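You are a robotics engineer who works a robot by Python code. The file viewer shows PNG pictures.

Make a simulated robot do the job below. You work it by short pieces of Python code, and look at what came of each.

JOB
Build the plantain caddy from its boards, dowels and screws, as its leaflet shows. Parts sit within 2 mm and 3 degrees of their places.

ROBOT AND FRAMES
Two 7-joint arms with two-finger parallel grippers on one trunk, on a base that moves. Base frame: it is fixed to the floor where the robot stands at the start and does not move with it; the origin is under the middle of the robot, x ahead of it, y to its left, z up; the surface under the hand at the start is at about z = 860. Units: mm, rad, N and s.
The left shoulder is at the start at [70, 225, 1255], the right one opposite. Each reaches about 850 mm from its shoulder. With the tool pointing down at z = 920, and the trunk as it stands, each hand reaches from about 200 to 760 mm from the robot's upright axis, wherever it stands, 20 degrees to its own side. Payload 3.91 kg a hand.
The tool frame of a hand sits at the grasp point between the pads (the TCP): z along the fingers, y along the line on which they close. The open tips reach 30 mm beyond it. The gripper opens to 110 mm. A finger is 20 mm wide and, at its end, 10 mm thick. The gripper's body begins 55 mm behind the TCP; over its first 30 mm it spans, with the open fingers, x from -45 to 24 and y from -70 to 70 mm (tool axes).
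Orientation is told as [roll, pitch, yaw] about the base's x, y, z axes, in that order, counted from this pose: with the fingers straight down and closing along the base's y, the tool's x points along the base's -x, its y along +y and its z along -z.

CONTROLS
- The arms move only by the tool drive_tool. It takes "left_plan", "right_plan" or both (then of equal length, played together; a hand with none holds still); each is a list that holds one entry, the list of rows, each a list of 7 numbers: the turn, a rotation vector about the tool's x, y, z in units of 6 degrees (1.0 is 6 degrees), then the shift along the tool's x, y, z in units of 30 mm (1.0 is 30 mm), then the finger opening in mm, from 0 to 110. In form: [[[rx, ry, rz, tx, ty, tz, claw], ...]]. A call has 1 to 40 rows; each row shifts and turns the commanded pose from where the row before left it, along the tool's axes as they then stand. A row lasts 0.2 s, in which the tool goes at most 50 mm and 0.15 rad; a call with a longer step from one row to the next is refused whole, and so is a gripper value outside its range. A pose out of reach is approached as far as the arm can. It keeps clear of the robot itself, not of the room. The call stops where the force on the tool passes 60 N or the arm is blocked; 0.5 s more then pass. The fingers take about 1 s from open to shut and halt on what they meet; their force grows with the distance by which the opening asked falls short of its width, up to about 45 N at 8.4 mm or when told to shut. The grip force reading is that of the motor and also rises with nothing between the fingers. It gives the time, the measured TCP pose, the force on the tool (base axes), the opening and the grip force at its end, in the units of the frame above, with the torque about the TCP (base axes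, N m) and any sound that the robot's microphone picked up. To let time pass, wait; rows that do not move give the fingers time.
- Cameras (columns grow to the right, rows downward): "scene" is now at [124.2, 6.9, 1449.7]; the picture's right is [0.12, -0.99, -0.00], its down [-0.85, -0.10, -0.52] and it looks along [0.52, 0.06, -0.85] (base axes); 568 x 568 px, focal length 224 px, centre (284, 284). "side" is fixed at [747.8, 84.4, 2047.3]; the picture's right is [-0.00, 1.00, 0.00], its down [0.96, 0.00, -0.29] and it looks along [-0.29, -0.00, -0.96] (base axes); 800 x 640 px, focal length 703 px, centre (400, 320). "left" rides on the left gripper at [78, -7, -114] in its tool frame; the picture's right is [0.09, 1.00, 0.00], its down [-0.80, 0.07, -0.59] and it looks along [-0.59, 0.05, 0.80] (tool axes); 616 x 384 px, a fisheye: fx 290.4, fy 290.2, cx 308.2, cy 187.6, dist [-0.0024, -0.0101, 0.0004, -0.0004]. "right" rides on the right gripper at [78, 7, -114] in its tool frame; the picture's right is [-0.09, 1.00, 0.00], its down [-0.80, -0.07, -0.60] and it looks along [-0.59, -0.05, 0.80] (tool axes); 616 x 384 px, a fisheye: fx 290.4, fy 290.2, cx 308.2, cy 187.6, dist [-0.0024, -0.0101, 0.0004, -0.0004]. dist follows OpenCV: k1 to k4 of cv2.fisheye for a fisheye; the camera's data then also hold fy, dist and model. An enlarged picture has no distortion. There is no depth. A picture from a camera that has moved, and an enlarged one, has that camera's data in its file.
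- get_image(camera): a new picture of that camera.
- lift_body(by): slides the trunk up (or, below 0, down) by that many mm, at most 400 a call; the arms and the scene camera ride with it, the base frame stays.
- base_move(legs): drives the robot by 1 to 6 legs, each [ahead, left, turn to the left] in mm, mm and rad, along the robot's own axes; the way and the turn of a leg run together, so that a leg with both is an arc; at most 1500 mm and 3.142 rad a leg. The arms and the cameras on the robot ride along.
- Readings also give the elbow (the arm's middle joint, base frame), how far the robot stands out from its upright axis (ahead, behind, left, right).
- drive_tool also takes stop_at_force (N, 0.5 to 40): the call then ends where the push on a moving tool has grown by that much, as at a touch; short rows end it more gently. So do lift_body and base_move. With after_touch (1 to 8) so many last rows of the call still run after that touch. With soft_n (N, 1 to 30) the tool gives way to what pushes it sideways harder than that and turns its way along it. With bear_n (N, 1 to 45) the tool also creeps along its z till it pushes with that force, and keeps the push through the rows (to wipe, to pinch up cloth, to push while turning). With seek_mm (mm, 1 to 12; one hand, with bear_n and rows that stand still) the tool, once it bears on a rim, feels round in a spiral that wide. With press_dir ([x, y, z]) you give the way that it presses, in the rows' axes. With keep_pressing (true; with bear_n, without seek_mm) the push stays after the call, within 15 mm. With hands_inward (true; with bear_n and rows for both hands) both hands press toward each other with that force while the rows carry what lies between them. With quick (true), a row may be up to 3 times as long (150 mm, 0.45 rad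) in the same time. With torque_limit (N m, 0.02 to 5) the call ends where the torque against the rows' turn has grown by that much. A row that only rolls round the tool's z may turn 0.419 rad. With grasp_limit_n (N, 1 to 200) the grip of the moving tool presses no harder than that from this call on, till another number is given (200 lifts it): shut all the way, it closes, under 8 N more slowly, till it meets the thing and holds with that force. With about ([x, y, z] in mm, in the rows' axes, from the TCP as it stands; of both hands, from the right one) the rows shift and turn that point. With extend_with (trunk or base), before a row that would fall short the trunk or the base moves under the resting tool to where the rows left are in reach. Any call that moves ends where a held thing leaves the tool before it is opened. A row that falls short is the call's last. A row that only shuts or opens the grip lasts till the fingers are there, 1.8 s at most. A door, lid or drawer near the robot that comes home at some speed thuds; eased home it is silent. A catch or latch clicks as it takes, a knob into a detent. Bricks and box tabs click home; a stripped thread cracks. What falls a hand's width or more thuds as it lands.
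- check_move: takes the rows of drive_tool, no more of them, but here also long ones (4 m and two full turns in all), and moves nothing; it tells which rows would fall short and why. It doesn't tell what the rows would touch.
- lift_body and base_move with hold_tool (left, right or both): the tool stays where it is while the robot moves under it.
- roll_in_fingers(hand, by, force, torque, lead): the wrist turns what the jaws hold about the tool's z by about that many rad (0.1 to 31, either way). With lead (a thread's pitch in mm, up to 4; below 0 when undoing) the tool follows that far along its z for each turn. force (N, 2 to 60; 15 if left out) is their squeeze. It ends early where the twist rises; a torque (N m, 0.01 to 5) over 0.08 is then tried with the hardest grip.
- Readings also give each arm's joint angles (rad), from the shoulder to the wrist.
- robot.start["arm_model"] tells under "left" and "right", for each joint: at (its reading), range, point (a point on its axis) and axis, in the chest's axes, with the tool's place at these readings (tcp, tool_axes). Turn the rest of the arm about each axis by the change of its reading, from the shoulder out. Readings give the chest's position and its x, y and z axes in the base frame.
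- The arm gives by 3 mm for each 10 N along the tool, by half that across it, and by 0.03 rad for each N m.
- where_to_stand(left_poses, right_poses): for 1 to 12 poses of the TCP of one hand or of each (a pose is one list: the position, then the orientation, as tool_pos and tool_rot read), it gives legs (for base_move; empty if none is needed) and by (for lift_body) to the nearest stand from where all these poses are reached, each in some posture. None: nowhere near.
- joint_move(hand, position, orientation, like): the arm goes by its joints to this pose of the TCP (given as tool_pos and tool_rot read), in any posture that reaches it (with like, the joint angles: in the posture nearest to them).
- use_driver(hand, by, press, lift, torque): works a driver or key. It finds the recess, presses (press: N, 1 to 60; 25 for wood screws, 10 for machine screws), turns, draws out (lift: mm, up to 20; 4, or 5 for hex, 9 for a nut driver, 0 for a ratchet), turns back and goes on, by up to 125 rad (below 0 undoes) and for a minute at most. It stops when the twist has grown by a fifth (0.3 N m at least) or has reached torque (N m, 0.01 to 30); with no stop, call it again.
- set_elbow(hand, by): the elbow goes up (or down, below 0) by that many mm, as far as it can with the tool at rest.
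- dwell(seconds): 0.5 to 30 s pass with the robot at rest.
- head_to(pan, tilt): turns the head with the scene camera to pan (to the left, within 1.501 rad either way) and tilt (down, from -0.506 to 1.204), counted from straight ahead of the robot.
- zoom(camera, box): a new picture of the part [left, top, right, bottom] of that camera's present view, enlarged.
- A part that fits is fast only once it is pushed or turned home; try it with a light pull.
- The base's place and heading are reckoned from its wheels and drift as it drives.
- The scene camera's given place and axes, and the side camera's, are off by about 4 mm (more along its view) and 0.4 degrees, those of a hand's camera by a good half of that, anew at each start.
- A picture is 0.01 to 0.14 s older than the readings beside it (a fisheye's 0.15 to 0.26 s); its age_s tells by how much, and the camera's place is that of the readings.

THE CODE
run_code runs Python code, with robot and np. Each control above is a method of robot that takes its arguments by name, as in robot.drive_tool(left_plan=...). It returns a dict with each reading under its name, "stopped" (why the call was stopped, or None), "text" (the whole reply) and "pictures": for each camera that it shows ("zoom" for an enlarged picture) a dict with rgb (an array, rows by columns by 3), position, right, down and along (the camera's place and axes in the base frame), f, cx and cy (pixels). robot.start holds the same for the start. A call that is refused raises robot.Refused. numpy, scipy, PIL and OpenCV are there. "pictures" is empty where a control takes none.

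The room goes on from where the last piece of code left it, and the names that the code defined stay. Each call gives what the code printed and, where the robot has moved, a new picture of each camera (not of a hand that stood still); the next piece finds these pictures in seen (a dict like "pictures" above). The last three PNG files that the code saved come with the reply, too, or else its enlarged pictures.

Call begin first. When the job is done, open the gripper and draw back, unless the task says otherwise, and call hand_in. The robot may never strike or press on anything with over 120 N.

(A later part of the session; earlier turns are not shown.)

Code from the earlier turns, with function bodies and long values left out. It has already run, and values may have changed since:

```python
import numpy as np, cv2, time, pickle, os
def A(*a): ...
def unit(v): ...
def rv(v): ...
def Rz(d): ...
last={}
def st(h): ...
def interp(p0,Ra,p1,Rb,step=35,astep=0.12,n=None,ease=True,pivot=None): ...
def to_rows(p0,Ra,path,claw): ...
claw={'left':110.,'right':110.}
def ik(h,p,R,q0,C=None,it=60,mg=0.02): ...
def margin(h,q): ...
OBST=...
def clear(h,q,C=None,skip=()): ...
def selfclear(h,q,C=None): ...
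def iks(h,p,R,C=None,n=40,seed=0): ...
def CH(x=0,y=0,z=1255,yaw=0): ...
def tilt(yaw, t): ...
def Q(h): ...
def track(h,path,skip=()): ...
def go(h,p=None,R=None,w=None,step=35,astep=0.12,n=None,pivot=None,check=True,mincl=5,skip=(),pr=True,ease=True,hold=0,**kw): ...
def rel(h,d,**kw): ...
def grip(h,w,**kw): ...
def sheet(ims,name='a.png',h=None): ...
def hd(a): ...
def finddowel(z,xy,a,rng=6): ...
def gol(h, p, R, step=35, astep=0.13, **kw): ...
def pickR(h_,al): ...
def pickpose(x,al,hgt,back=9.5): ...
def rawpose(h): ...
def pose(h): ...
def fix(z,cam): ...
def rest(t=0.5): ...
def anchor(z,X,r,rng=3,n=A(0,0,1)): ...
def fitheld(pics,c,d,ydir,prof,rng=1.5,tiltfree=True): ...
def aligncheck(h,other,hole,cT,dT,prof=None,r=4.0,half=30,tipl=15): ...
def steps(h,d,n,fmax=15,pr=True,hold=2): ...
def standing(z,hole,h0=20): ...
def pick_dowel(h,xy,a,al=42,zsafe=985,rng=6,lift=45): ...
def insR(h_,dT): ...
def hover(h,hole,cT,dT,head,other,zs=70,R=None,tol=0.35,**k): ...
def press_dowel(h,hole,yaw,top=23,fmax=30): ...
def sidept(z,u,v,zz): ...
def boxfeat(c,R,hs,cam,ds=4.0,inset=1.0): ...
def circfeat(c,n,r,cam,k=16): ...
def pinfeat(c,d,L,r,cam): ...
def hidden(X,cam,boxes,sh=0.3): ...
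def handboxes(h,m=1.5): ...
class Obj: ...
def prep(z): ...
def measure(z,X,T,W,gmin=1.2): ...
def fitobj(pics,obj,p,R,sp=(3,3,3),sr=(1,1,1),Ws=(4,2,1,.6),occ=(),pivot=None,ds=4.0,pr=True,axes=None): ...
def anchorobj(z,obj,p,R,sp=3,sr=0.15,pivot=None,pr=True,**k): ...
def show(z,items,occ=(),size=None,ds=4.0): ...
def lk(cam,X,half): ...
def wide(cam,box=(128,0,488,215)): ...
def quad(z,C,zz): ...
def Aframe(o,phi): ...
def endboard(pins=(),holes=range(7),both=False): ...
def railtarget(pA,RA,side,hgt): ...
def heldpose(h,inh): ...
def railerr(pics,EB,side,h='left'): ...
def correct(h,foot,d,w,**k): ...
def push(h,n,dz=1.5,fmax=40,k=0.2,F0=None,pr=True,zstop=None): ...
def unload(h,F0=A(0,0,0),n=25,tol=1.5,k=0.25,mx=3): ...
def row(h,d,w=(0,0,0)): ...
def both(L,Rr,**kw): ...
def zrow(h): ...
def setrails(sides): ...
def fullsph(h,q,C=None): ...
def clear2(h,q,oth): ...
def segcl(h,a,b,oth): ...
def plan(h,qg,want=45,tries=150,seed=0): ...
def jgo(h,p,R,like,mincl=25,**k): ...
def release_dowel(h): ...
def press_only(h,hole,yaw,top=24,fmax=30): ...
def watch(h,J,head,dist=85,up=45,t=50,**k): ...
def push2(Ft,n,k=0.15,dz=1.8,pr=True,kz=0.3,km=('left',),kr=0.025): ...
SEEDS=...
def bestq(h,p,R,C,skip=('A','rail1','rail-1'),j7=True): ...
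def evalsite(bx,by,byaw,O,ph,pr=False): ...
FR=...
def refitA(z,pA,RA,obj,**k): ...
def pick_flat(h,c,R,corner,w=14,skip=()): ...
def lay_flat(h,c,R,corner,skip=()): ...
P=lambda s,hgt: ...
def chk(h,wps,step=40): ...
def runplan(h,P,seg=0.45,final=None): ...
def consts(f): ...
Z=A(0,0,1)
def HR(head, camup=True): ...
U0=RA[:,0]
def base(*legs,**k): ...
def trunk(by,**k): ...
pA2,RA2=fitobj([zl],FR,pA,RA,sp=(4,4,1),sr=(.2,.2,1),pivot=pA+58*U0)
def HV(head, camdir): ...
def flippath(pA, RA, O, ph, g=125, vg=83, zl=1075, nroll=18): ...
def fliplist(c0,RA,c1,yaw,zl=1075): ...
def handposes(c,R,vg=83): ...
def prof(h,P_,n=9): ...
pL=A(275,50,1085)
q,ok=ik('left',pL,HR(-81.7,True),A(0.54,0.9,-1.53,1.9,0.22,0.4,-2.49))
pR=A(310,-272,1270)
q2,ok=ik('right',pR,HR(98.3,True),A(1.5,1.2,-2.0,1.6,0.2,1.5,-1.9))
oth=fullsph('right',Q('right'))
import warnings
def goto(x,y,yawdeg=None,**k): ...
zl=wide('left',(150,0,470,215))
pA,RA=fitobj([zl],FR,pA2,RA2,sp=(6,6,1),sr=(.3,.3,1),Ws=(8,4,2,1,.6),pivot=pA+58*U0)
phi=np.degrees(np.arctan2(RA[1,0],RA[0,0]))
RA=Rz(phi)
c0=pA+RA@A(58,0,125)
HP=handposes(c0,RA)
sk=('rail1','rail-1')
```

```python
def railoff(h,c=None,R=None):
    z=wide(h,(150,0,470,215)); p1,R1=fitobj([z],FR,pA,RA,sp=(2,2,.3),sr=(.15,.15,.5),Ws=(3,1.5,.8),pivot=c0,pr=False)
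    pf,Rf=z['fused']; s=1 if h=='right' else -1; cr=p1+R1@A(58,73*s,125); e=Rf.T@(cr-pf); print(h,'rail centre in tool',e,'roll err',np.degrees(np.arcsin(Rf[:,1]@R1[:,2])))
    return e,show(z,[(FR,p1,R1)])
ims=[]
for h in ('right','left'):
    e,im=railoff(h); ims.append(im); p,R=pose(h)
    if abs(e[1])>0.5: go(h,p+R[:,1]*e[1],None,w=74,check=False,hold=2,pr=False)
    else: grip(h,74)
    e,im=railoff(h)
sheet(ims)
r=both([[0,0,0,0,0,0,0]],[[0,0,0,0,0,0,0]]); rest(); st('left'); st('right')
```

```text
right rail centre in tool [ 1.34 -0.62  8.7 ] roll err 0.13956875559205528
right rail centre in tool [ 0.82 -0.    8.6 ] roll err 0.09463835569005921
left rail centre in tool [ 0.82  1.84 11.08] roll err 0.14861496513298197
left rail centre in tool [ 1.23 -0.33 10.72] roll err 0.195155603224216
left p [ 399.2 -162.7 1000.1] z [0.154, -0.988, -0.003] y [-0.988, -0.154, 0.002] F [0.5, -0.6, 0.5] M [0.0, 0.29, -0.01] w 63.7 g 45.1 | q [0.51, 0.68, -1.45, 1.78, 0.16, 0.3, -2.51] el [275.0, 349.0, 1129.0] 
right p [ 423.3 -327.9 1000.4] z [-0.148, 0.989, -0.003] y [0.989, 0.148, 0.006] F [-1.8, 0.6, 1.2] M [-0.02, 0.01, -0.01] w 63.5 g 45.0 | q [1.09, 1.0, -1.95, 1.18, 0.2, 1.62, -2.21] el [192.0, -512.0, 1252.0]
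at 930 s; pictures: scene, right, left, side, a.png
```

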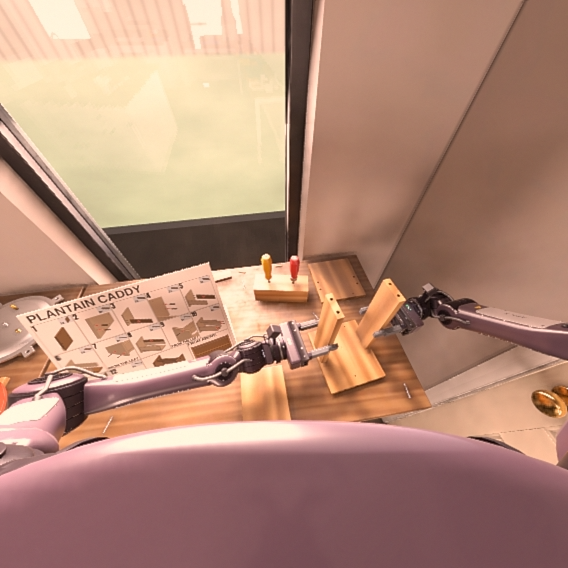

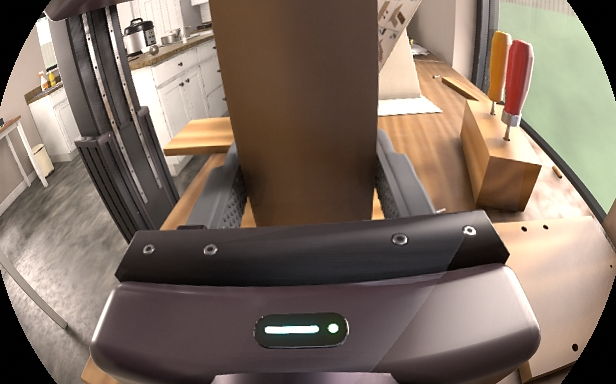

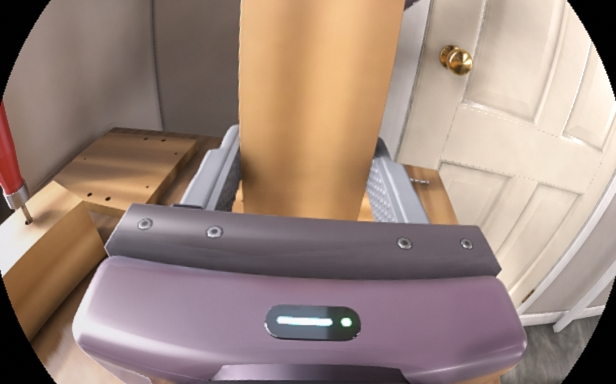

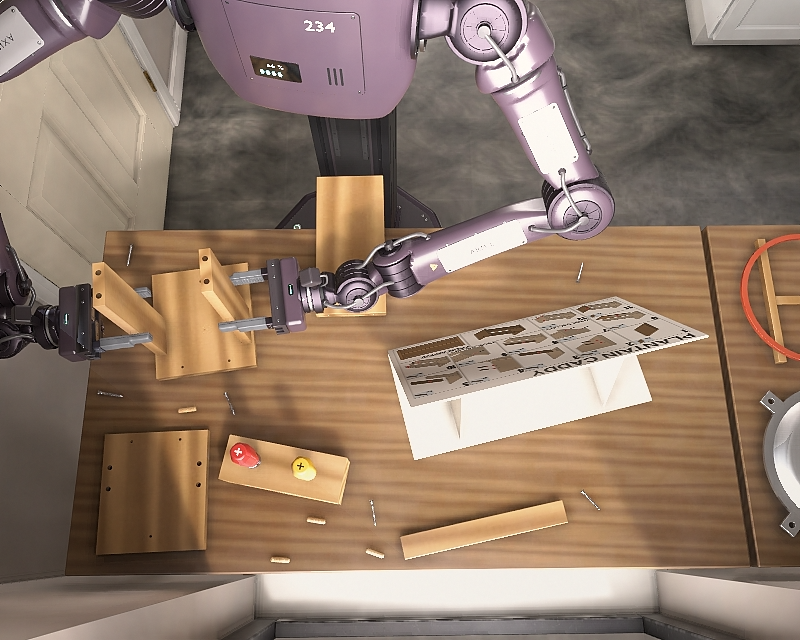

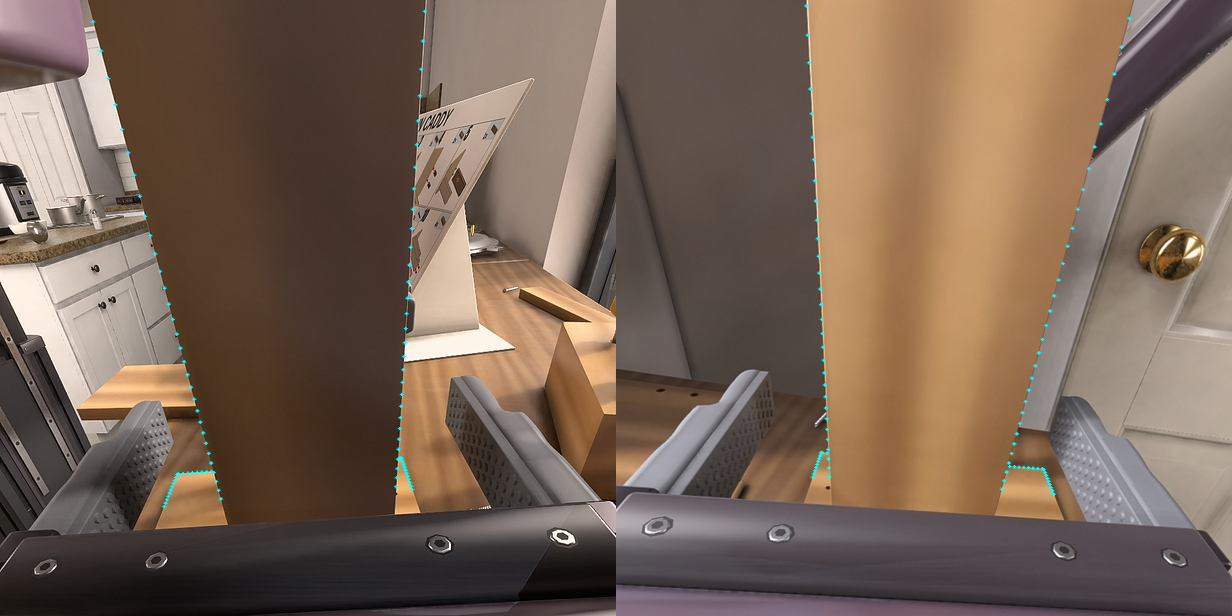

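```python
FS=[c0.copy(),RA.copy()]
def tworows(wps,step=20,astep=0.09,hp=None):
    hp=hp or handposes
    c,R=FS; path=[]
    for c2,R2 in wps:
        path+=interp(c,R,np.array(c2,float),R2,step,astep,None,True,None); c,R=np.array(c2,float),R2
    H0=hp(*FS); rows={}; tr={}
    for h in ('left','right'):
        pp=[hp(c_,R_)[h] for c_,R_ in path]; rows[h]=to_rows(H0[h][0],H0[h][1],pp,claw[h]); tr[h]=track(h,pp,('A','rail1','rail-1'))
    return rows,tr,(c,R)
def two(wps,dry=False,step=20,astep=0.09,hp=None,mincl=15,**kw):
    rows,tr,end=tworows(wps,step,astep,hp); n=len(rows['left'])
    t=robot.check_move(left_plan=[rows['left'][:40]],right_plan=[rows['right'][:40]])['text']
    if dry or 'fall short' in t: print(n,t,tr)
    if dry: return
    assert 'fall short' not in t and n<=38 and min(tr[h]['cl'][0] for h in tr)>mincl,tr
    r=both(rows['left']+[zrow('left')]*2,rows['right']+[zrow('right')]*2,**kw)
    if not r['stopped']: FS[0],FS[1]=end
    else: print('STOPPED',r['stopped'])
    st('left'); st('right'); return r
print(claw, zrow('left'))
two([(c0+Z*25,RA)],step=8)
cmid=A(418,-215,1078)
two([(c0+Z*50,RA),(cmid,RA)])
roll=lambda a: rv(-RA[:,1]*np.radians(a))@RA
two([(cmid,roll(90)),(cmid,roll(180))],dry=True,astep=0.13)
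```

```text
{'left': 0, 'right': 0} [0, 0, 0, 0, 0, 0, 0]
left p [ 399.9 -163.4 1025. ] z [0.158, -0.988, -0.003] y [-0.988, -0.158, -0.0] F [-0.2, -0.6, -3.7] M [0.01, 0.14, 0.05] w 63.7 g 45.0 | q [0.53, 0.71, -1.44, 1.86, 0.14, 0.25, -2.5] el [279.0, 358.0, 1139.0] 
right p [ 424.1 -327.6 1025.3] z [-0.15, 0.989, -0.003] y [0.989, 0.15, 0.008] F [0.6, 0.8, -3.2] M [-0.03, -0.24, -0.1] w 63.5 g 44.5 | q [1.17, 1.06, -1.98, 1.27, 0.2, 1.6, -2.17] el [184.0, -521.0, 1273.0] 
left p [ 404.6 -134.3 1076.4] z [0.158, -0.988, -0.001] y [-0.988, -0.158, 0.001] F [0.2, 0.5, -2.9] M [-0.06, 0.23, 0.03] w 63.7 g 45.2 | q [0.56, 0.85, -1.39, 2.04, 0.1, 0.21, -2.42] el [278.0, 394.0, 1166.0] 
right p [ 429.9 -296.4 1078. ] z [-0.151, 0.988, -0.005] y [0.988, 0.151, 0.006] F [-0.9, -0.7, -6.0] M [-0.24, -0.34, 0.0] w 63.6 g 44.6 | q [1.34, 1.13, -2.06, 1.46, 0.18, 1.5, -2.1] el [176.0, -527.0, 1301.0] 
30 every row is in reach {'left': {'ok': True, 'cl': (84, 'leaf18'), 'sc': 77, 'mg': 0.48}, 'right': {'ok': True, 'cl': (61, 'wallR5'), 'sc': 249, 'mg': 0.2}}
at 934 s; pictures: scene, right, left, side
```

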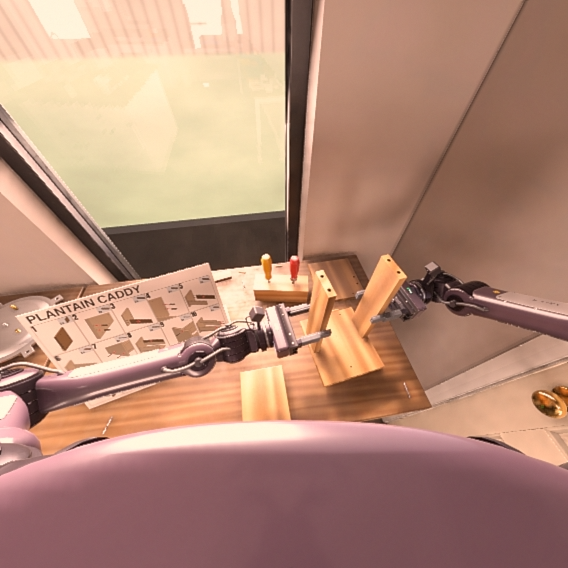

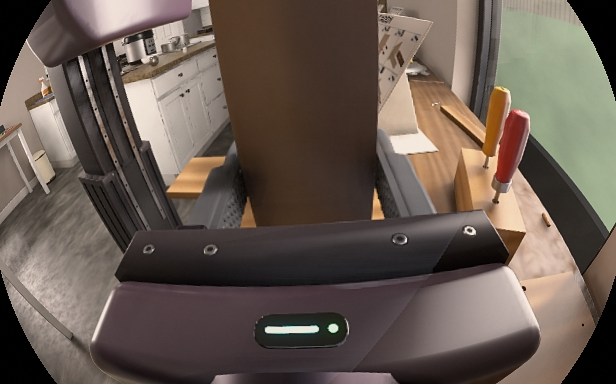

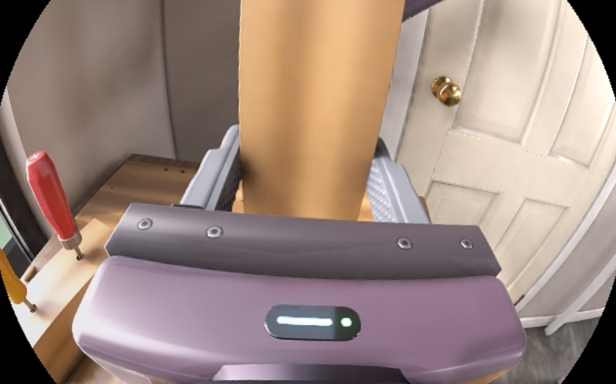

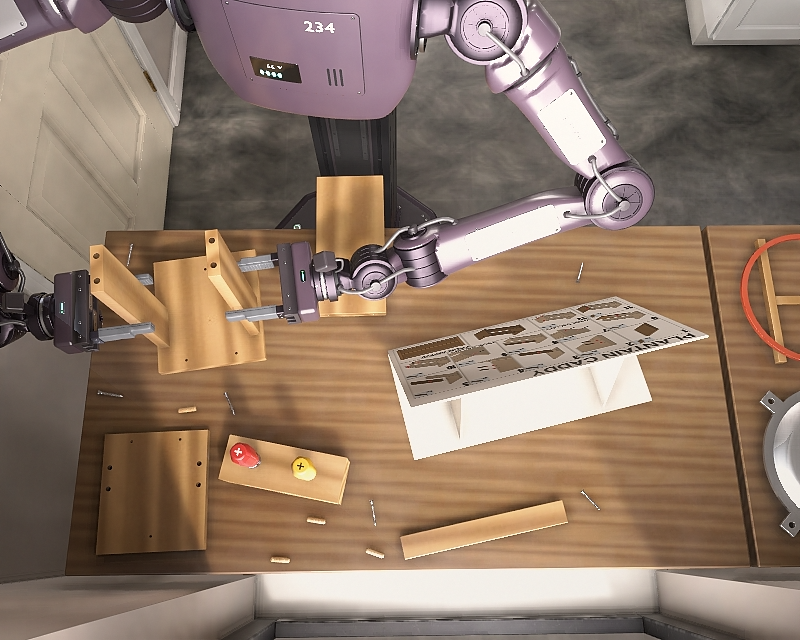

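```python
cmid=A(432,-212,1076)
two([(cmid,RA)])
def intf(): return (np.array(last['left_force'])-np.array(last['right_force']))/2
for a in (45,90):
    two([(cmid,roll(a))],astep=0.09); print('internal',intf())
    assert np.linalg.norm(intf())<12 and not last['stopped']
```

```text
left p [ 417.7 -131.3 1075.4] z [0.158, -0.988, -0.0] y [-0.988, -0.158, 0.0] F [-0.1, 0.3, -2.9] M [-0.13, 0.21, 0.08] w 63.7 g 44.8 | q [0.58, 0.85, -1.37, 2.0, 0.09, 0.24, -2.4] el [281.0, 391.0, 1170.0] 
right p [ 442.6 -294.1 1076.5] z [-0.15, 0.989, -0.005] y [0.989, 0.15, 0.006] F [-1.2, 0.0, -5.9] M [-0.24, -0.34, 0.01] w 63.6 g 44.7 | q [1.31, 1.09, -2.0, 1.42, 0.18, 1.5, -2.08] el [185.0, -524.0, 1296.0] 
left p [ 419.3 -130.  1075.8] z [0.151, -0.989, 0.0] y [-0.701, -0.107, 0.705] F [-1.6, 0.5, -1.7] M [0.09, 0.18, -0.13] w 63.7 g 44.7 | q [0.48, 0.83, -1.24, 2.0, -0.0, 0.24, -1.66] el [266.0, 393.0, 1156.0] 
right p [ 443.  -294.2 1076. ] z [-0.146, 0.989, -0.005] y [0.706, 0.101, -0.701] F [0.4, -0.3, -5.3] M [-0.23, -0.55, -0.07] w 63.6 g 44.9 | q [1.29, 1.1, -1.91, 1.42, -0.17, 1.5, -1.57] el [183.0, -526.0, 1297.0] 
internal [-1.   0.4  1.8]
left p [ 419.1 -130.3 1076.2] z [0.151, -0.989, 0.004] y [-0.005, 0.004, 1.0] F [-1.2, 1.0, -1.1] M [-0.09, 0.04, -0.19] w 63.7 g 45.1 | q [0.4, 0.81, -1.14, 2.01, -0.08, 0.24, -0.91] el [253.0, 387.0, 1148.0] 
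right p [ 445.3 -293.9 1076.5] z [-0.149, 0.989, -0.006] y [0.011, -0.004, -1.0] F [1.5, -1.0, -6.3] M [-0.27, -0.57, 0.01] w 63.6 g 44.8 | q [1.27, 1.08, -1.82, 1.39, -0.52, 1.5, -1.06] el [188.0, -525.0, 1287.0] 
internal [-1.35  1.    2.6 ]
at 940 s; pictures: scene, right, left, side
```

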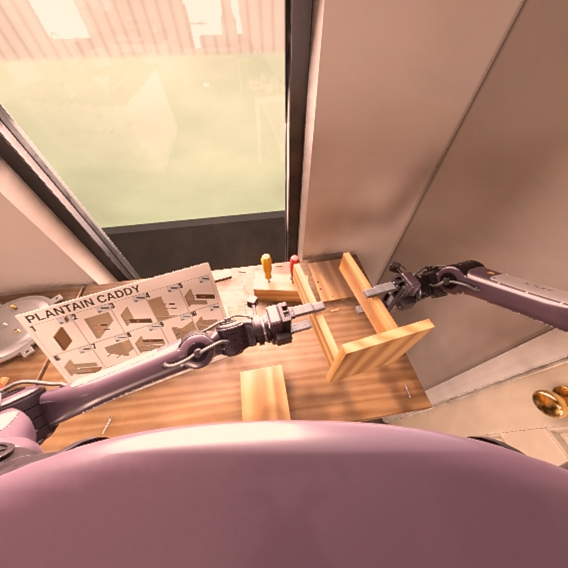

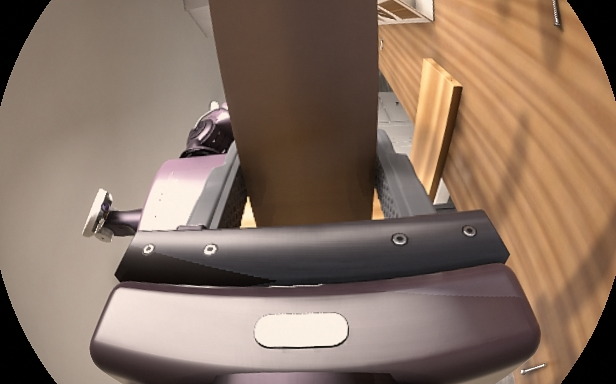

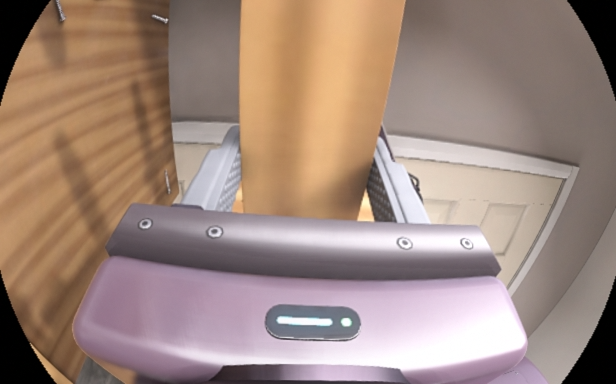

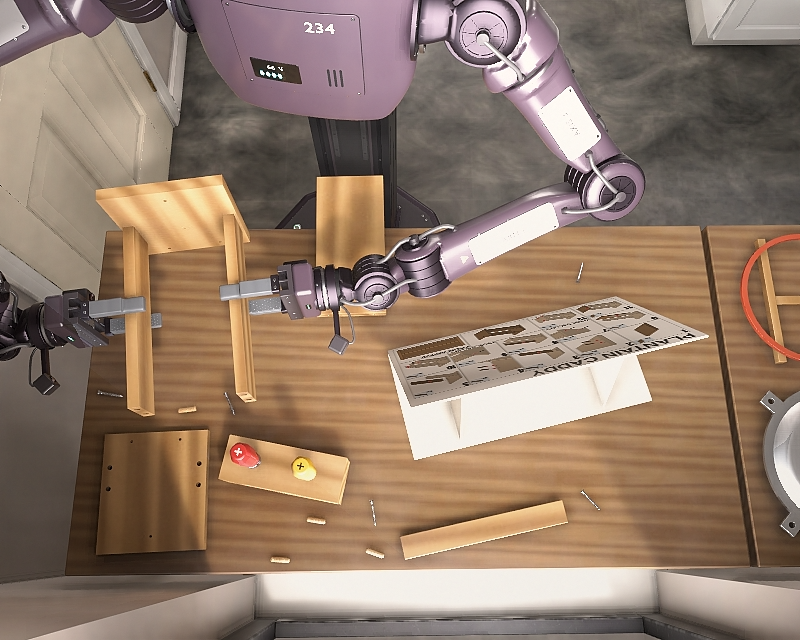

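```python
for a in (135,180):
    two([(cmid,roll(a))],astep=0.09); print('internal',intf())
    assert np.linalg.norm(intf())<12 and not last['stopped']
ph=17.5; O=A(379,-195,0); U=hd(ph); V=hd(ph+90)
Rf=np.array([U,-V,-Z]).T; c1=O+58*U+Z*1005
two([(c1+Z*25,Rf)],astep=0.05,step=12); print('internal',intf())
zl=wide('left',(150,0,470,215)); zr=wide('right',(150,0,470,215))
pF=FS[0]-FS[1]@A(58,0,125); pF1,RF1=fitobj([zl,zr],FR,pF,FS[1],sp=(3,3,3),sr=(1.5,1.5,1.5),pivot=FS[0]); sheet([show(zl,[(FR,pF1,RF1)]),show(zr,[(FR,pF1,RF1)])]); print(RF1)
```

```text
left p [ 419.4 -129.9 1075.8] z [0.151, -0.989, 0.008] y [0.695, 0.112, 0.71] F [-1.6, -1.4, 0.5] M [-0.24, 0.21, -0.19] w 63.7 g 44.8 | q [0.3, 0.77, -1.0, 2.0, -0.18, 0.24, -0.18] el [235.0, 379.0, 1126.0] 
right p [ 445.7 -293.6 1076. ] z [-0.155, 0.988, -0.009] y [-0.69, -0.115, -0.714] F [0.6, -0.2, -8.3] M [-0.39, -0.62, 0.1] w 63.6 g 44.6 | q [1.25, 1.01, -1.75, 1.31, -0.93, 1.51, -0.63] el [205.0, -512.0, 1281.0] 
internal [-1.1 -0.6  4.4]
left p [ 418.9 -129.8 1076.1] z [0.156, -0.988, 0.01] y [0.988, 0.156, -0.002] F [0.7, 0.5, -1.1] M [-0.29, 0.28, -0.13] w 63.7 g 44.5 | q [0.19, 0.71, -0.87, 2.0, -0.28, 0.23, 0.56] el [216.0, 373.0, 1113.0] 
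right p [ 445.  -293.5 1076.2] z [-0.16, 0.987, -0.006] y [-0.987, -0.16, -0.002] F [-1.3, 0.0, -7.0] M [-0.2, -0.34, 0.32] w 63.5 g 44.1 | q [1.27, 0.94, -1.76, 1.22, -1.23, 1.54, -0.13] el [225.0, -502.0, 1281.0] 
internal [1.   0.25 2.95]
left p [ 410.   -98.  1027.8] z [0.301, -0.954, 0.01] y [0.954, 0.301, -0.002] F [0.4, -0.6, -1.3] M [-0.44, 0.21, -0.19] w 63.7 g 44.8 | q [0.02, 0.77, -0.88, 1.99, -0.09, 0.27, 0.45] el [178.0, 387.0, 1115.0] 
right p [ 458.9 -256.6 1028.5] z [-0.304, 0.953, 0.004] y [-0.953, -0.304, 0.0] F [-0.9, 0.7, -5.8] M [-0.01, -0.3, 0.3] w 63.5 g 44.6 | q [1.33, 0.68, -2.06, 1.03, -0.97, 1.71, -0.06] el [283.0, -450.0, 1272.0] 
internal [ 0.65 -0.65  2.25]
fit n [46, 53] in 0.72 d [ 0.38  0.12 -3.37] rot [-0.56 -0.2  -0.28] sd [0.1  0.22 0.79] [0.17 0.09 0.03]
[[ 0.96  0.3   0.  ]
 [ 0.3  -0.96 -0.01]
 [ 0.    0.01 -1.  ]]
at 948 s; pictures: scene, right, left, side, a.png
```

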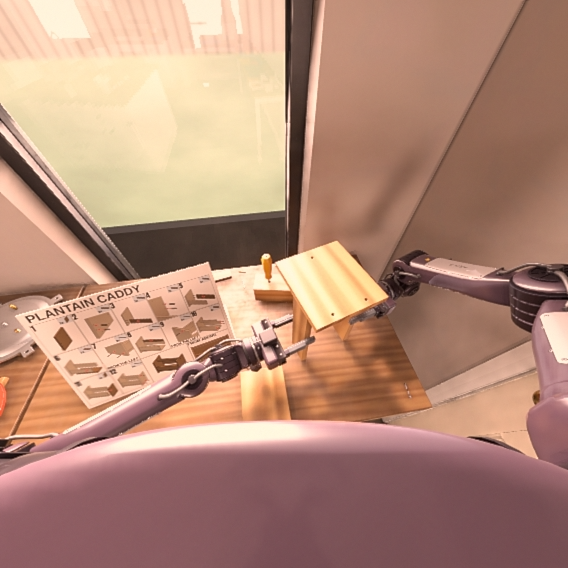

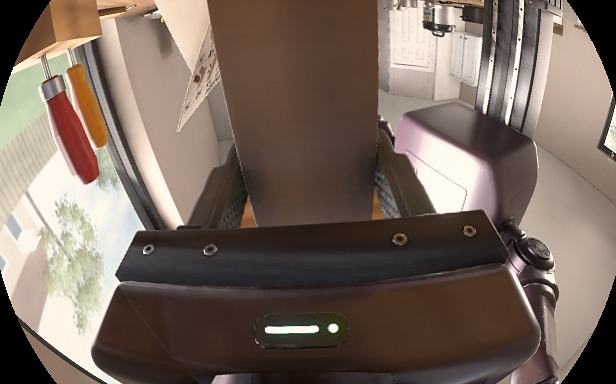

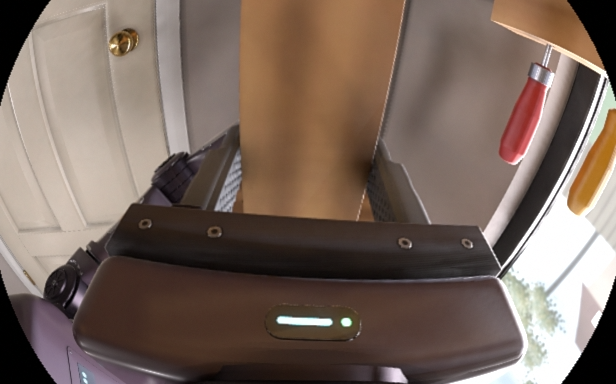

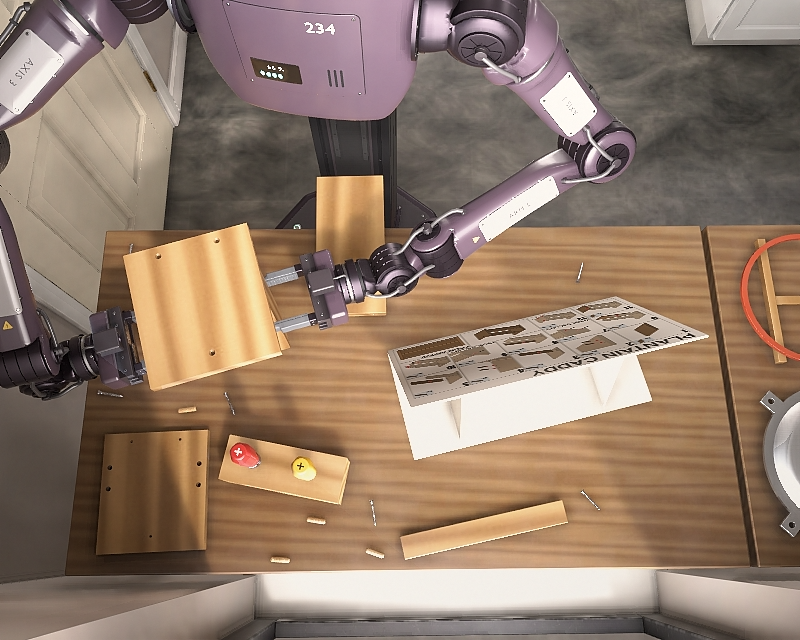

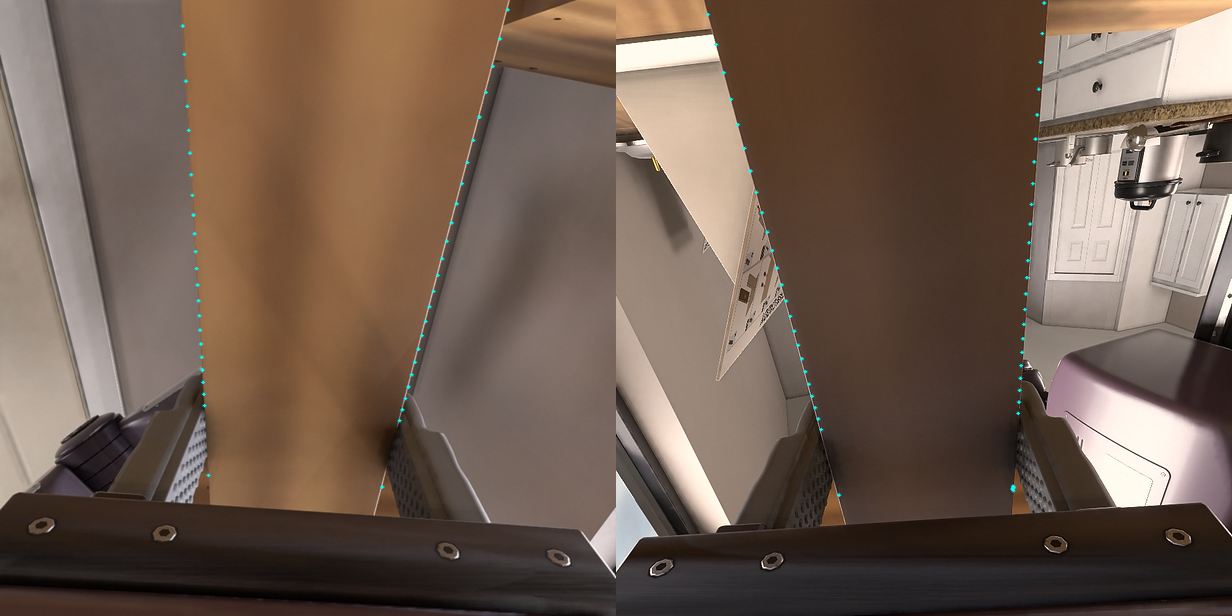

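```python
two([(c1+Z*7,Rf)],step=6)
for i in range(10):
    both([row('left',[0,0,-1.3]),zrow('left'),zrow('left')],[row('right',[0,0,-1.3]),zrow('right'),zrow('right')]); FS[0]=FS[0]-Z*1.3
    Fl,Fr=np.array(last['left_force']),np.array(last['right_force']); print(last['left_tool_pos'],Fl,last['left_moment'],last['right_tool_pos'],Fr,last['right_moment'])
    if Fl[2]+Fr[2]>0: break
rest(0.8); st('left'); st('right')
```

```text
left p [ 408.8  -98.2 1011.9] z [0.303, -0.953, 0.01] y [0.953, 0.303, -0.002] F [0.7, -0.3, -2.0] M [-0.4, 0.26, -0.15] w 63.7 g 44.2 | q [0.02, 0.74, -0.9, 1.94, -0.09, 0.3, 0.43] el [175.0, 385.0, 1112.0] 
right p [ 459.8 -255.8 1012. ] z [-0.308, 0.951, 0.004] y [-0.951, -0.308, -0.0] F [-1.3, -1.0, -7.5] M [0.03, -0.33, 0.26] w 63.5 g 45.1 | q [1.29, 0.64, -2.08, 0.97, -0.92, 1.74, -0.05] el [289.0, -448.0, 1263.0] 
[410.6, -99.2, 1010.5] [ 0.8 -1.  -1.2] [-0.47, 0.27, -0.21] [458.2, -256.6, 1011.1] [-1.   0.4 -6.9] [-0.01, -0.32, 0.28]
[410.3, -97.9, 1009.3] [ 1.   0.4 -1.6] [-0.39, 0.27, -0.22] [459.6, -255.6, 1009.2] [-0.7  0.5 -4.6] [0.05, -0.25, 0.29]
[408.8, -97.1, 1006.6] [ 1.3 -0.3 -1.5] [-0.36, 0.27, -0.09] [459.6, -256.0, 1007.9] [-2.3  0.2 -6.3] [0.0, -0.28, 0.38]
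[409.6, -98.9, 1005.7] [ 1.7  0.9 -2. ] [-0.29, 0.31, -0.02] [459.1, -256.7, 1006.7] [-2.2  0.4 -5.5] [0.01, -0.27, 0.32]
[409.6, -98.7, 1005.3] [0.5 0.6 3.6] [-0.23, 0.31, -0.06] [459.1, -256.8, 1006.9] [-0.8 -0.4 -3. ] [0.13, -0.26, 0.27]
left p [ 409.6  -98.7 1005.3] z [0.302, -0.953, 0.007] y [0.953, 0.302, -0.001] F [1.2, -0.1, 2.4] M [-0.18, 0.29, -0.04] w 63.7 g 45.5 | q [0.02, 0.74, -0.9, 1.92, -0.09, 0.31, 0.42] el [175.0, 381.0, 1112.0] 
right p [ 459.1 -256.8 1006.8] z [-0.302, 0.953, 0.01] y [-0.953, -0.302, -0.001] F [-0.5, -1.3, -4.1] M [0.16, -0.31, 0.24] w 63.5 g 44.5 | q [1.28, 0.63, -2.09, 0.95, -0.9, 1.75, -0.04] el [290.0, -444.0, 1257.0]
at 954 s; pictures: scene, right, left, side
```

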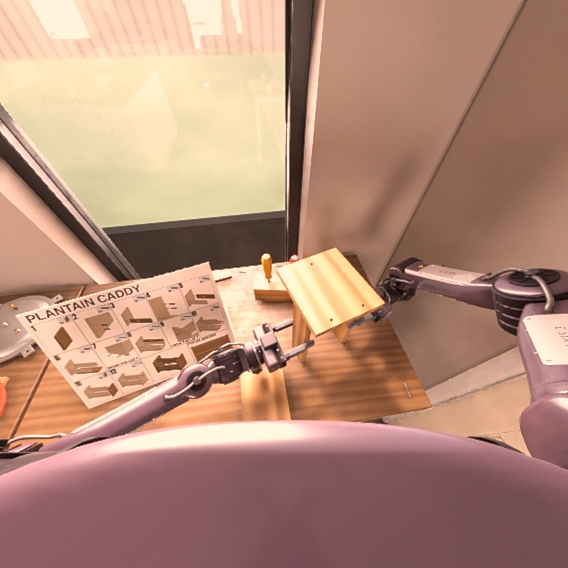

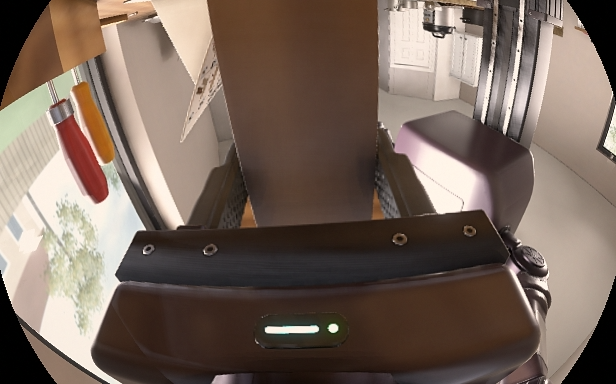

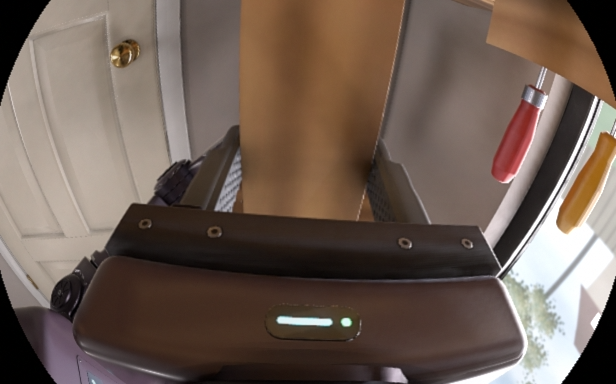

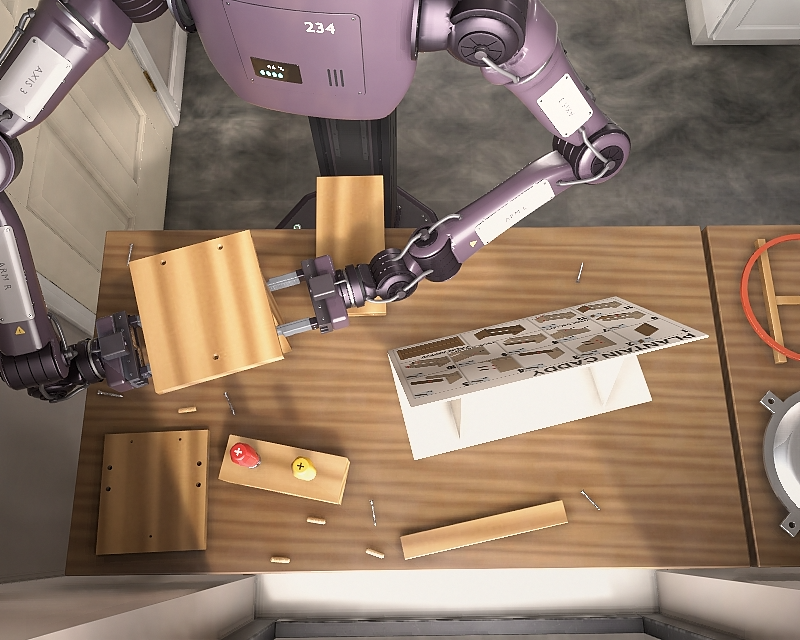

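```python
steps('right',[0,0,-1.5],1); 
grip('right',70); rest(); st('left'); grip('left',70); rest(1.0); st('left'); st('right')
zl=wide('left',(150,0,470,215)); zr=wide('right',(150,0,470,215))
pF=A(O[0],O[1],1130); pF1,RF1=fitobj([zl,zr],FR,pF,Rf,sp=(3,3,.3),sr=(1.5,1.5,1.5),pivot=FS[0]); sheet([show(zl,[(FR,pF1,RF1)]),show(zr,[(FR,pF1,RF1)])]); print(pF1,RF1)
```

```text
0 [ 460.  -256.4 1004.2] [-0.5 -1.3  0.1] [0.3, -0.16, 0.24] 63.5
left p [ 409.7  -99.4 1005.3] z [0.301, -0.954, 0.001] y [0.954, 0.301, -0.0] F [1.2, -1.9, 2.9] M [0.0, 0.33, 0.01] w 63.7 g 44.7 | q [0.02, 0.74, -0.9, 1.92, -0.09, 0.3, 0.42] el [176.0, 381.0, 1111.0] 
left p [ 409.9  -99.  1005.7] z [0.302, -0.953, 0.0] y [0.953, 0.302, -0.002] F [-0.8, -0.2, 0.1] M [-0.03, -0.01, 0.02] w 69.8 g 0.0 | q [0.02, 0.74, -0.9, 1.92, -0.09, 0.3, 0.42] el [176.0, 381.0, 1111.0] 
right p [ 460.2 -255.9 1004.3] z [-0.304, 0.952, 0.015] y [-0.953, -0.304, -0.0] F [0.6, -0.5, 0.3] M [-0.01, 0.02, 0.03] w 69.6 g 0.0 | q [1.27, 0.62, -2.09, 0.94, -0.89, 1.76, -0.04] el [292.0, -441.0, 1256.0] 
fit n [61, 65] in 0.85 d [ 0.24 -0.95 -0.1 ] rot [-0.28 -0.1  -0.17] sd [0.06 0.11 0.27] [0.09 0.05 0.02]
[ 378.98 -195.18 1129.89] [[ 0.95  0.3   0.  ]
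 [ 0.3  -0.95 -0.  ]
 [ 0.    0.01 -1.  ]]
at 959 s; pictures: scene, right, left, side, a.png
```

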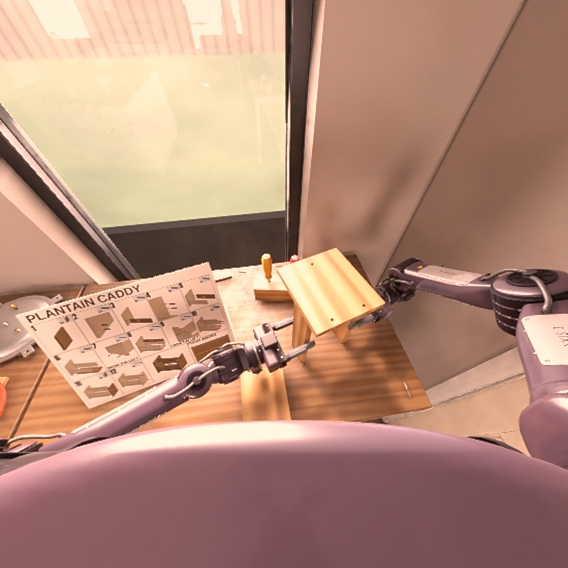

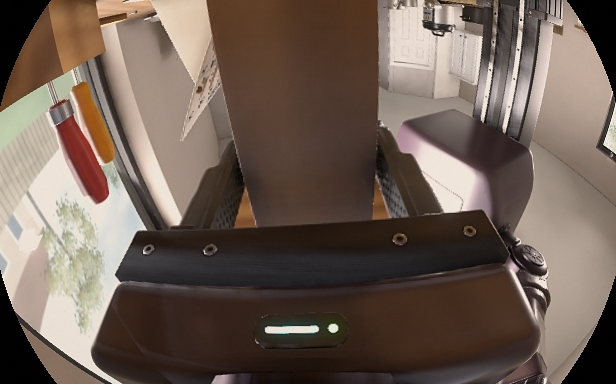

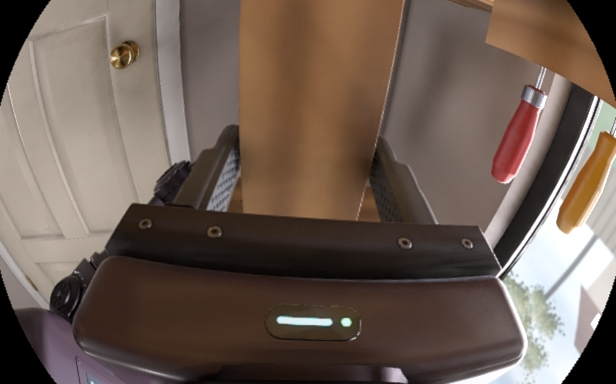

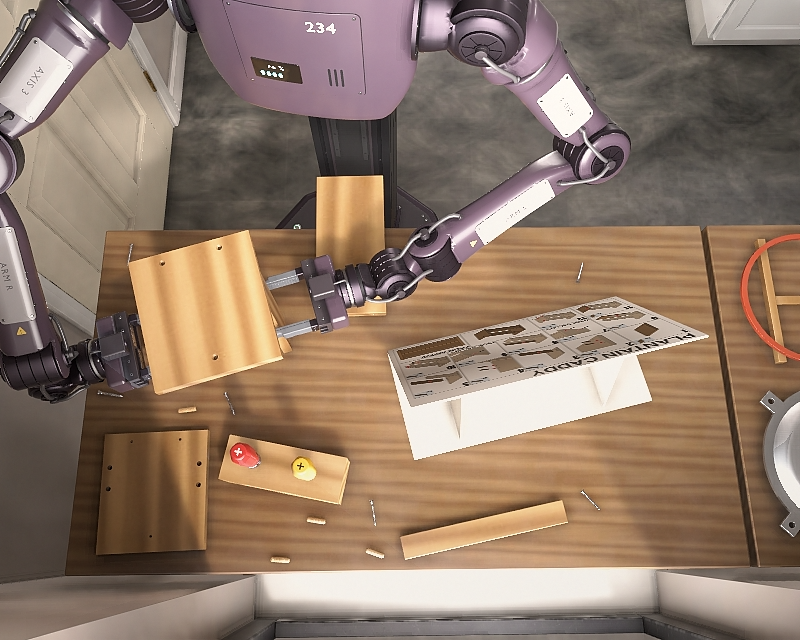

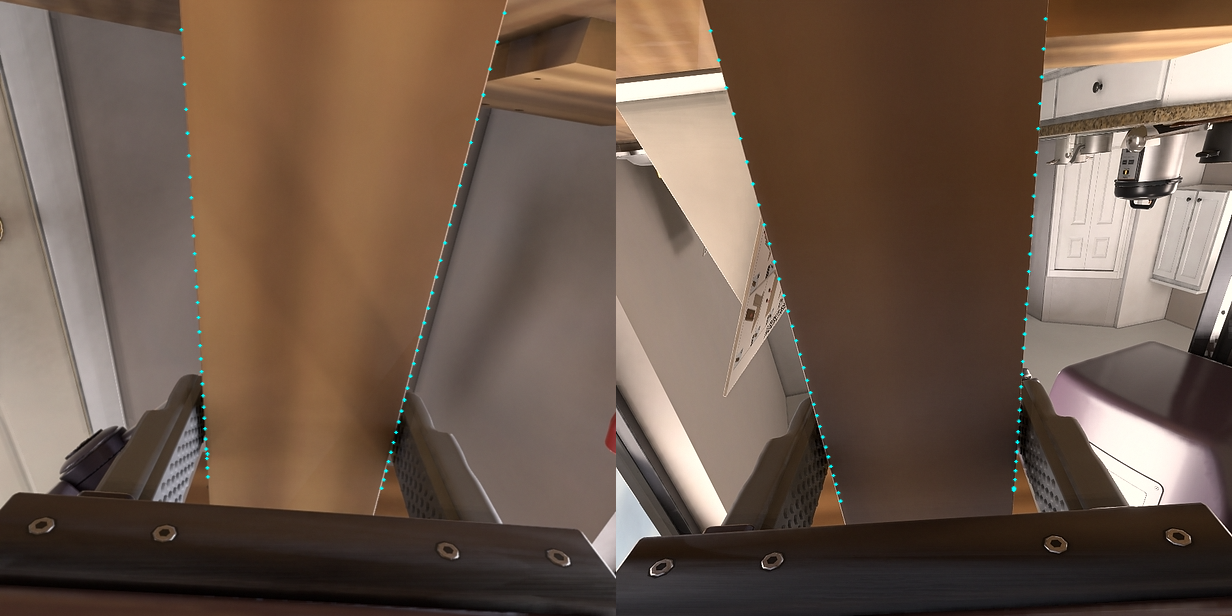

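```python
both([[0,0,0,0,0,0,105]],[[0,0,0,0,0,0,105]])
def setframe(p,R):
    global pF,RF,O,U,V
    pF=np.array(p,float); RF=R; O=A(p[0],p[1],0); U=unit(A(R[0,0],R[1,0],0)); V=np.cross(Z,U)
    for k,(c,hs) in zip(('A','rail1','rail-1'),FR.boxes): OBST[k]=(pF+RF@c,RF,hs)
def flatR(R): 
    u=unit(A(R[0,0],R[1,0],0)); s=np.sign(R[2,2]); return np.array([u,np.cross(s*Z,u),s*Z]).T
setframe(A(379,-195.7,1130),flatR(RF1))
for h in ('right','left'):
    p,R=pose(h); go(h,p-R[:,2]*40,R,step=12,skip=('rail1','rail-1'),pr=False); go(h,p-R[:,2]*80,R,step=20,skip=('rail1','rail-1'))
print(clear('right',Q('right')),clear('left',Q('left')))
zl=lk('left',A(640,-131,1000),110); sheet([zl])
```

```text
right p [ 483.8 -332.6 1004.8] z [-0.307, 0.951, 0.015] y [-0.952, -0.307, -0.007] F [0.2, 0.3, -0.5] M [-0.01, -0.02, 0.0] w 104.9 g 0.2 | q [1.22, 0.62, -2.14, 0.68, -0.41, 1.97, 0.38] el [287.0, -439.0, 1242.0] 
left p [ 384.6  -23.8 1004.1] z [0.309, -0.951, -0.001] y [0.951, 0.309, 0.007] F [0.3, 0.3, -0.7] M [-0.03, 0.04, 0.01] w 104.8 g 0.1 | q [-0.15, 0.97, -0.82, 2.02, 0.0, 0.44, 0.46] el [151.0, 435.0, 1158.0] 
(42, 'table18') (31, 'bot18')
at 965 s; pictures: scene, right, left, side, a.png
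```

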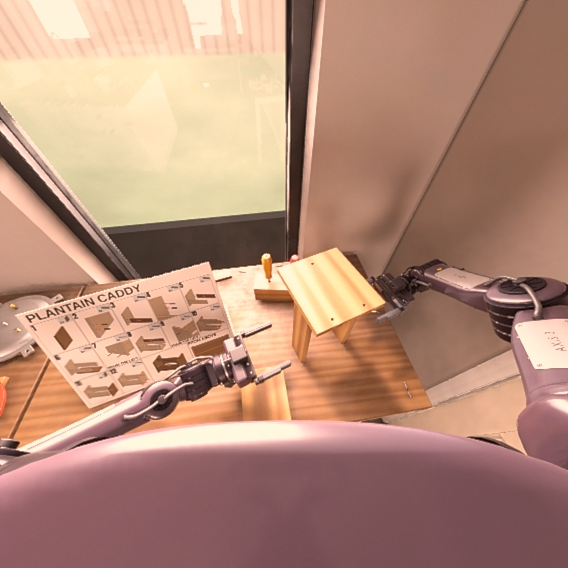

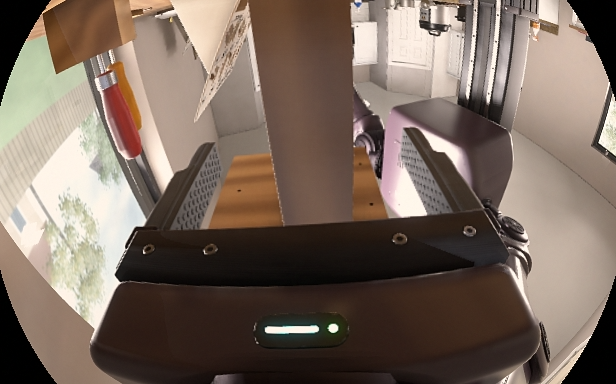

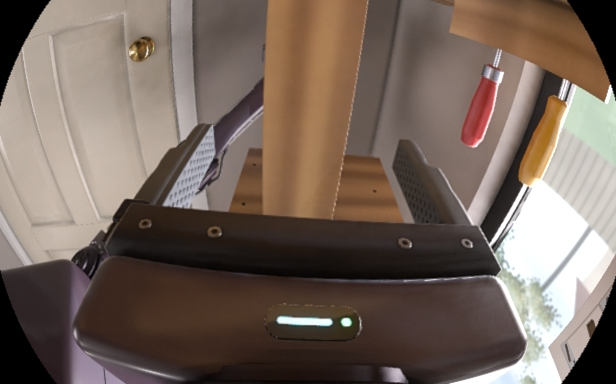

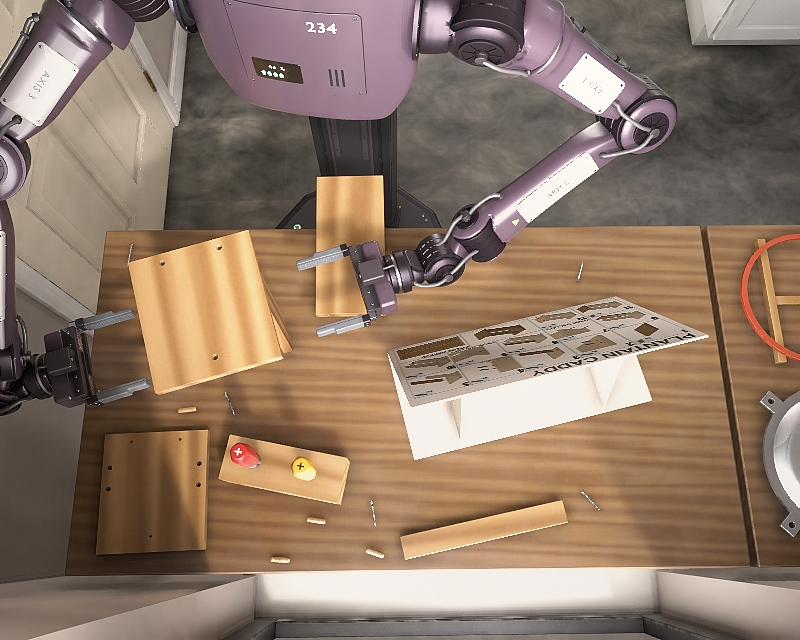

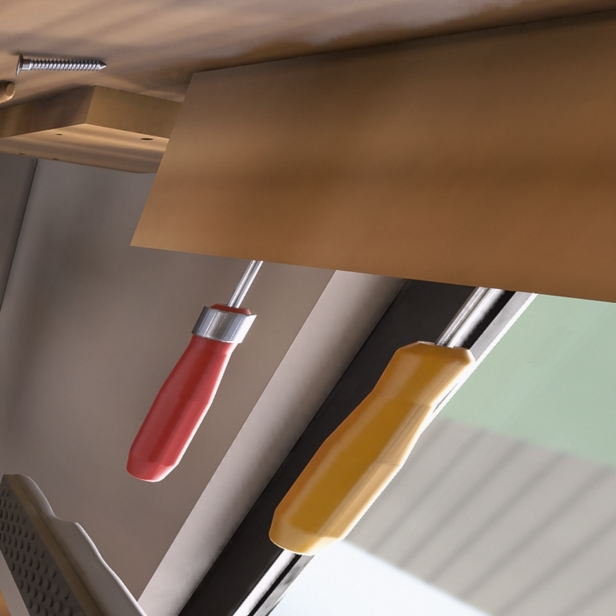

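```python
print(pickR(0,35), tilt(0,35)@Rz(180), len(SEEDS))
def best(h,p,R,C,n=14,skip=()):
    L=iks(h,np.array(p,float),R,C,n)
    if not L: return None
    sc=lambda q:min(margin(h,q).min(),(selfclear(h,q,C)+10)/100,clear(h,q,C,skip=skip)[0]/80)-(0.3 if q[1]>1.75 else 0)
    q=max(L,key=sc); return round(float(sc(q)),2),np.round(q,2).tolist(),clear(h,q,C,skip=skip),selfclear(h,q,C)
C=CH(33,-20,1443,-7.7)
H1=O-40*V+Z*1146; H2=O+40*V+Z*1146; H3=O+152*U+Z*1146
for nm,xy,a in (('S1',(262,-397),-5),('S3',(517,-400),82)):
    for al in (20,35):
        for cu in (1,0):
            R=tilt(a,al)@Rz(180*cu); print(nm,al,cu,best('right',A(xy[0],xy[1],864)-R[:,2]*22+Z*5,R,C,skip=('table',)))
for nm,H in (('H1',H1),('H2',H2),('H3',H3)):
    for hdg in (20,50,80,110):
        R=tilt(hdg,55); print(nm,hdg,best('right',H+Z*45-R[:,2]*22,R,C,skip=('A',)))
```

```text
[[ 0.82  0.    0.57]
 [ 0.   -1.    0.  ]
 [ 0.57  0.   -0.82]] [[ 0.82  0.    0.57]
 [ 0.   -1.    0.  ]
 [ 0.57  0.   -0.82]] 2
S1 20 1 (0.44, [-0.72, 1.07, -0.27, 1.9, -0.22, -0.55, -1.99], (89, 'knob15'), 222)
S1 20 0 (0.36, [-0.65, -0.04, 0.5, 1.88, -0.64, -0.84, 0.14], (89, 'knob16'), 41)
S1 35 1 (0.6, [-0.56, 1.21, -0.77, 1.85, 0.4, -0.37, -2.05], (73, 'wallR5'), 228)
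S1 35 0 (0.27, [-0.89, 0.33, 0.21, 1.86, -0.28, -0.34, 0.37], (93, 'knob16'), 121)
S3 20 1 (0.27, [0.81, 0.45, -0.59, 0.31, -1.2, -0.37, 2.57], (89, 'wallR11'), 148)
S3 20 0 (0.46, [0.57, 0.28, 0.34, 0.55, -1.01, -1.14, -1.06], (98, 'wallR11'), 114)
S3 35 1 (0.39, [0.75, 0.11, 0.93, 0.43, 0.51, -1.42, 0.39], (54, 'A7'), 90)
S3 35 0 (0.18, [0.71, 0.31, 0.74, 0.21, -0.69, -1.28, -1.63], (84, 'wallR11'), 129)
H1 20 None
H1 50 (0.08, [0.85, 1.75, -1.32, 2.44, -0.29, 0.13, 1.15], (46, 'wallR5'), 91)
H1 80 (0.42, [0.13, 1.3, -0.24, 2.1, -1.05, 0.51, 0.7], (50, 'wallR5'), 141)
H1 110 (0.09, [1.26, 1.1, -1.37, 1.73, -1.37, 0.81, 0.18], (63, 'wallR5'), 189)
H2 20 None
H2 50 None
H2 80 (0.25, [0.09, 1.01, -0.14, 2.26, -1.22, 0.23, 0.79], (85, 'wallR5'), 79)
H2 110 (0.13, [2.05, 0.97, -2.43, 2.02, -0.45, 0.86, 0.76], (59, 'rail118'), 129)
H3 20 (0.27, [0.04, 0.37, -0.25, 2.24, -0.8, -1.0, 0.9], (73, 'rail118'), 63)
H3 50 (0.43, [0.85, 1.08, -1.05, 2.08, -0.64, -0.12, 1.24], (50, 'rail118'), 168)
H3 80 (0.34, [1.84, 0.9, -2.22, 1.78, -0.24, 0.6, 1.2], (69, 'rail118'), 214)
H3 110 (0.44, [1.61, 0.6, -1.85, 1.26, -1.02, 1.04, 0.38], (92, 'rail115'), 199)
at 965 s; pictures: none, as the robot has not moved
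```

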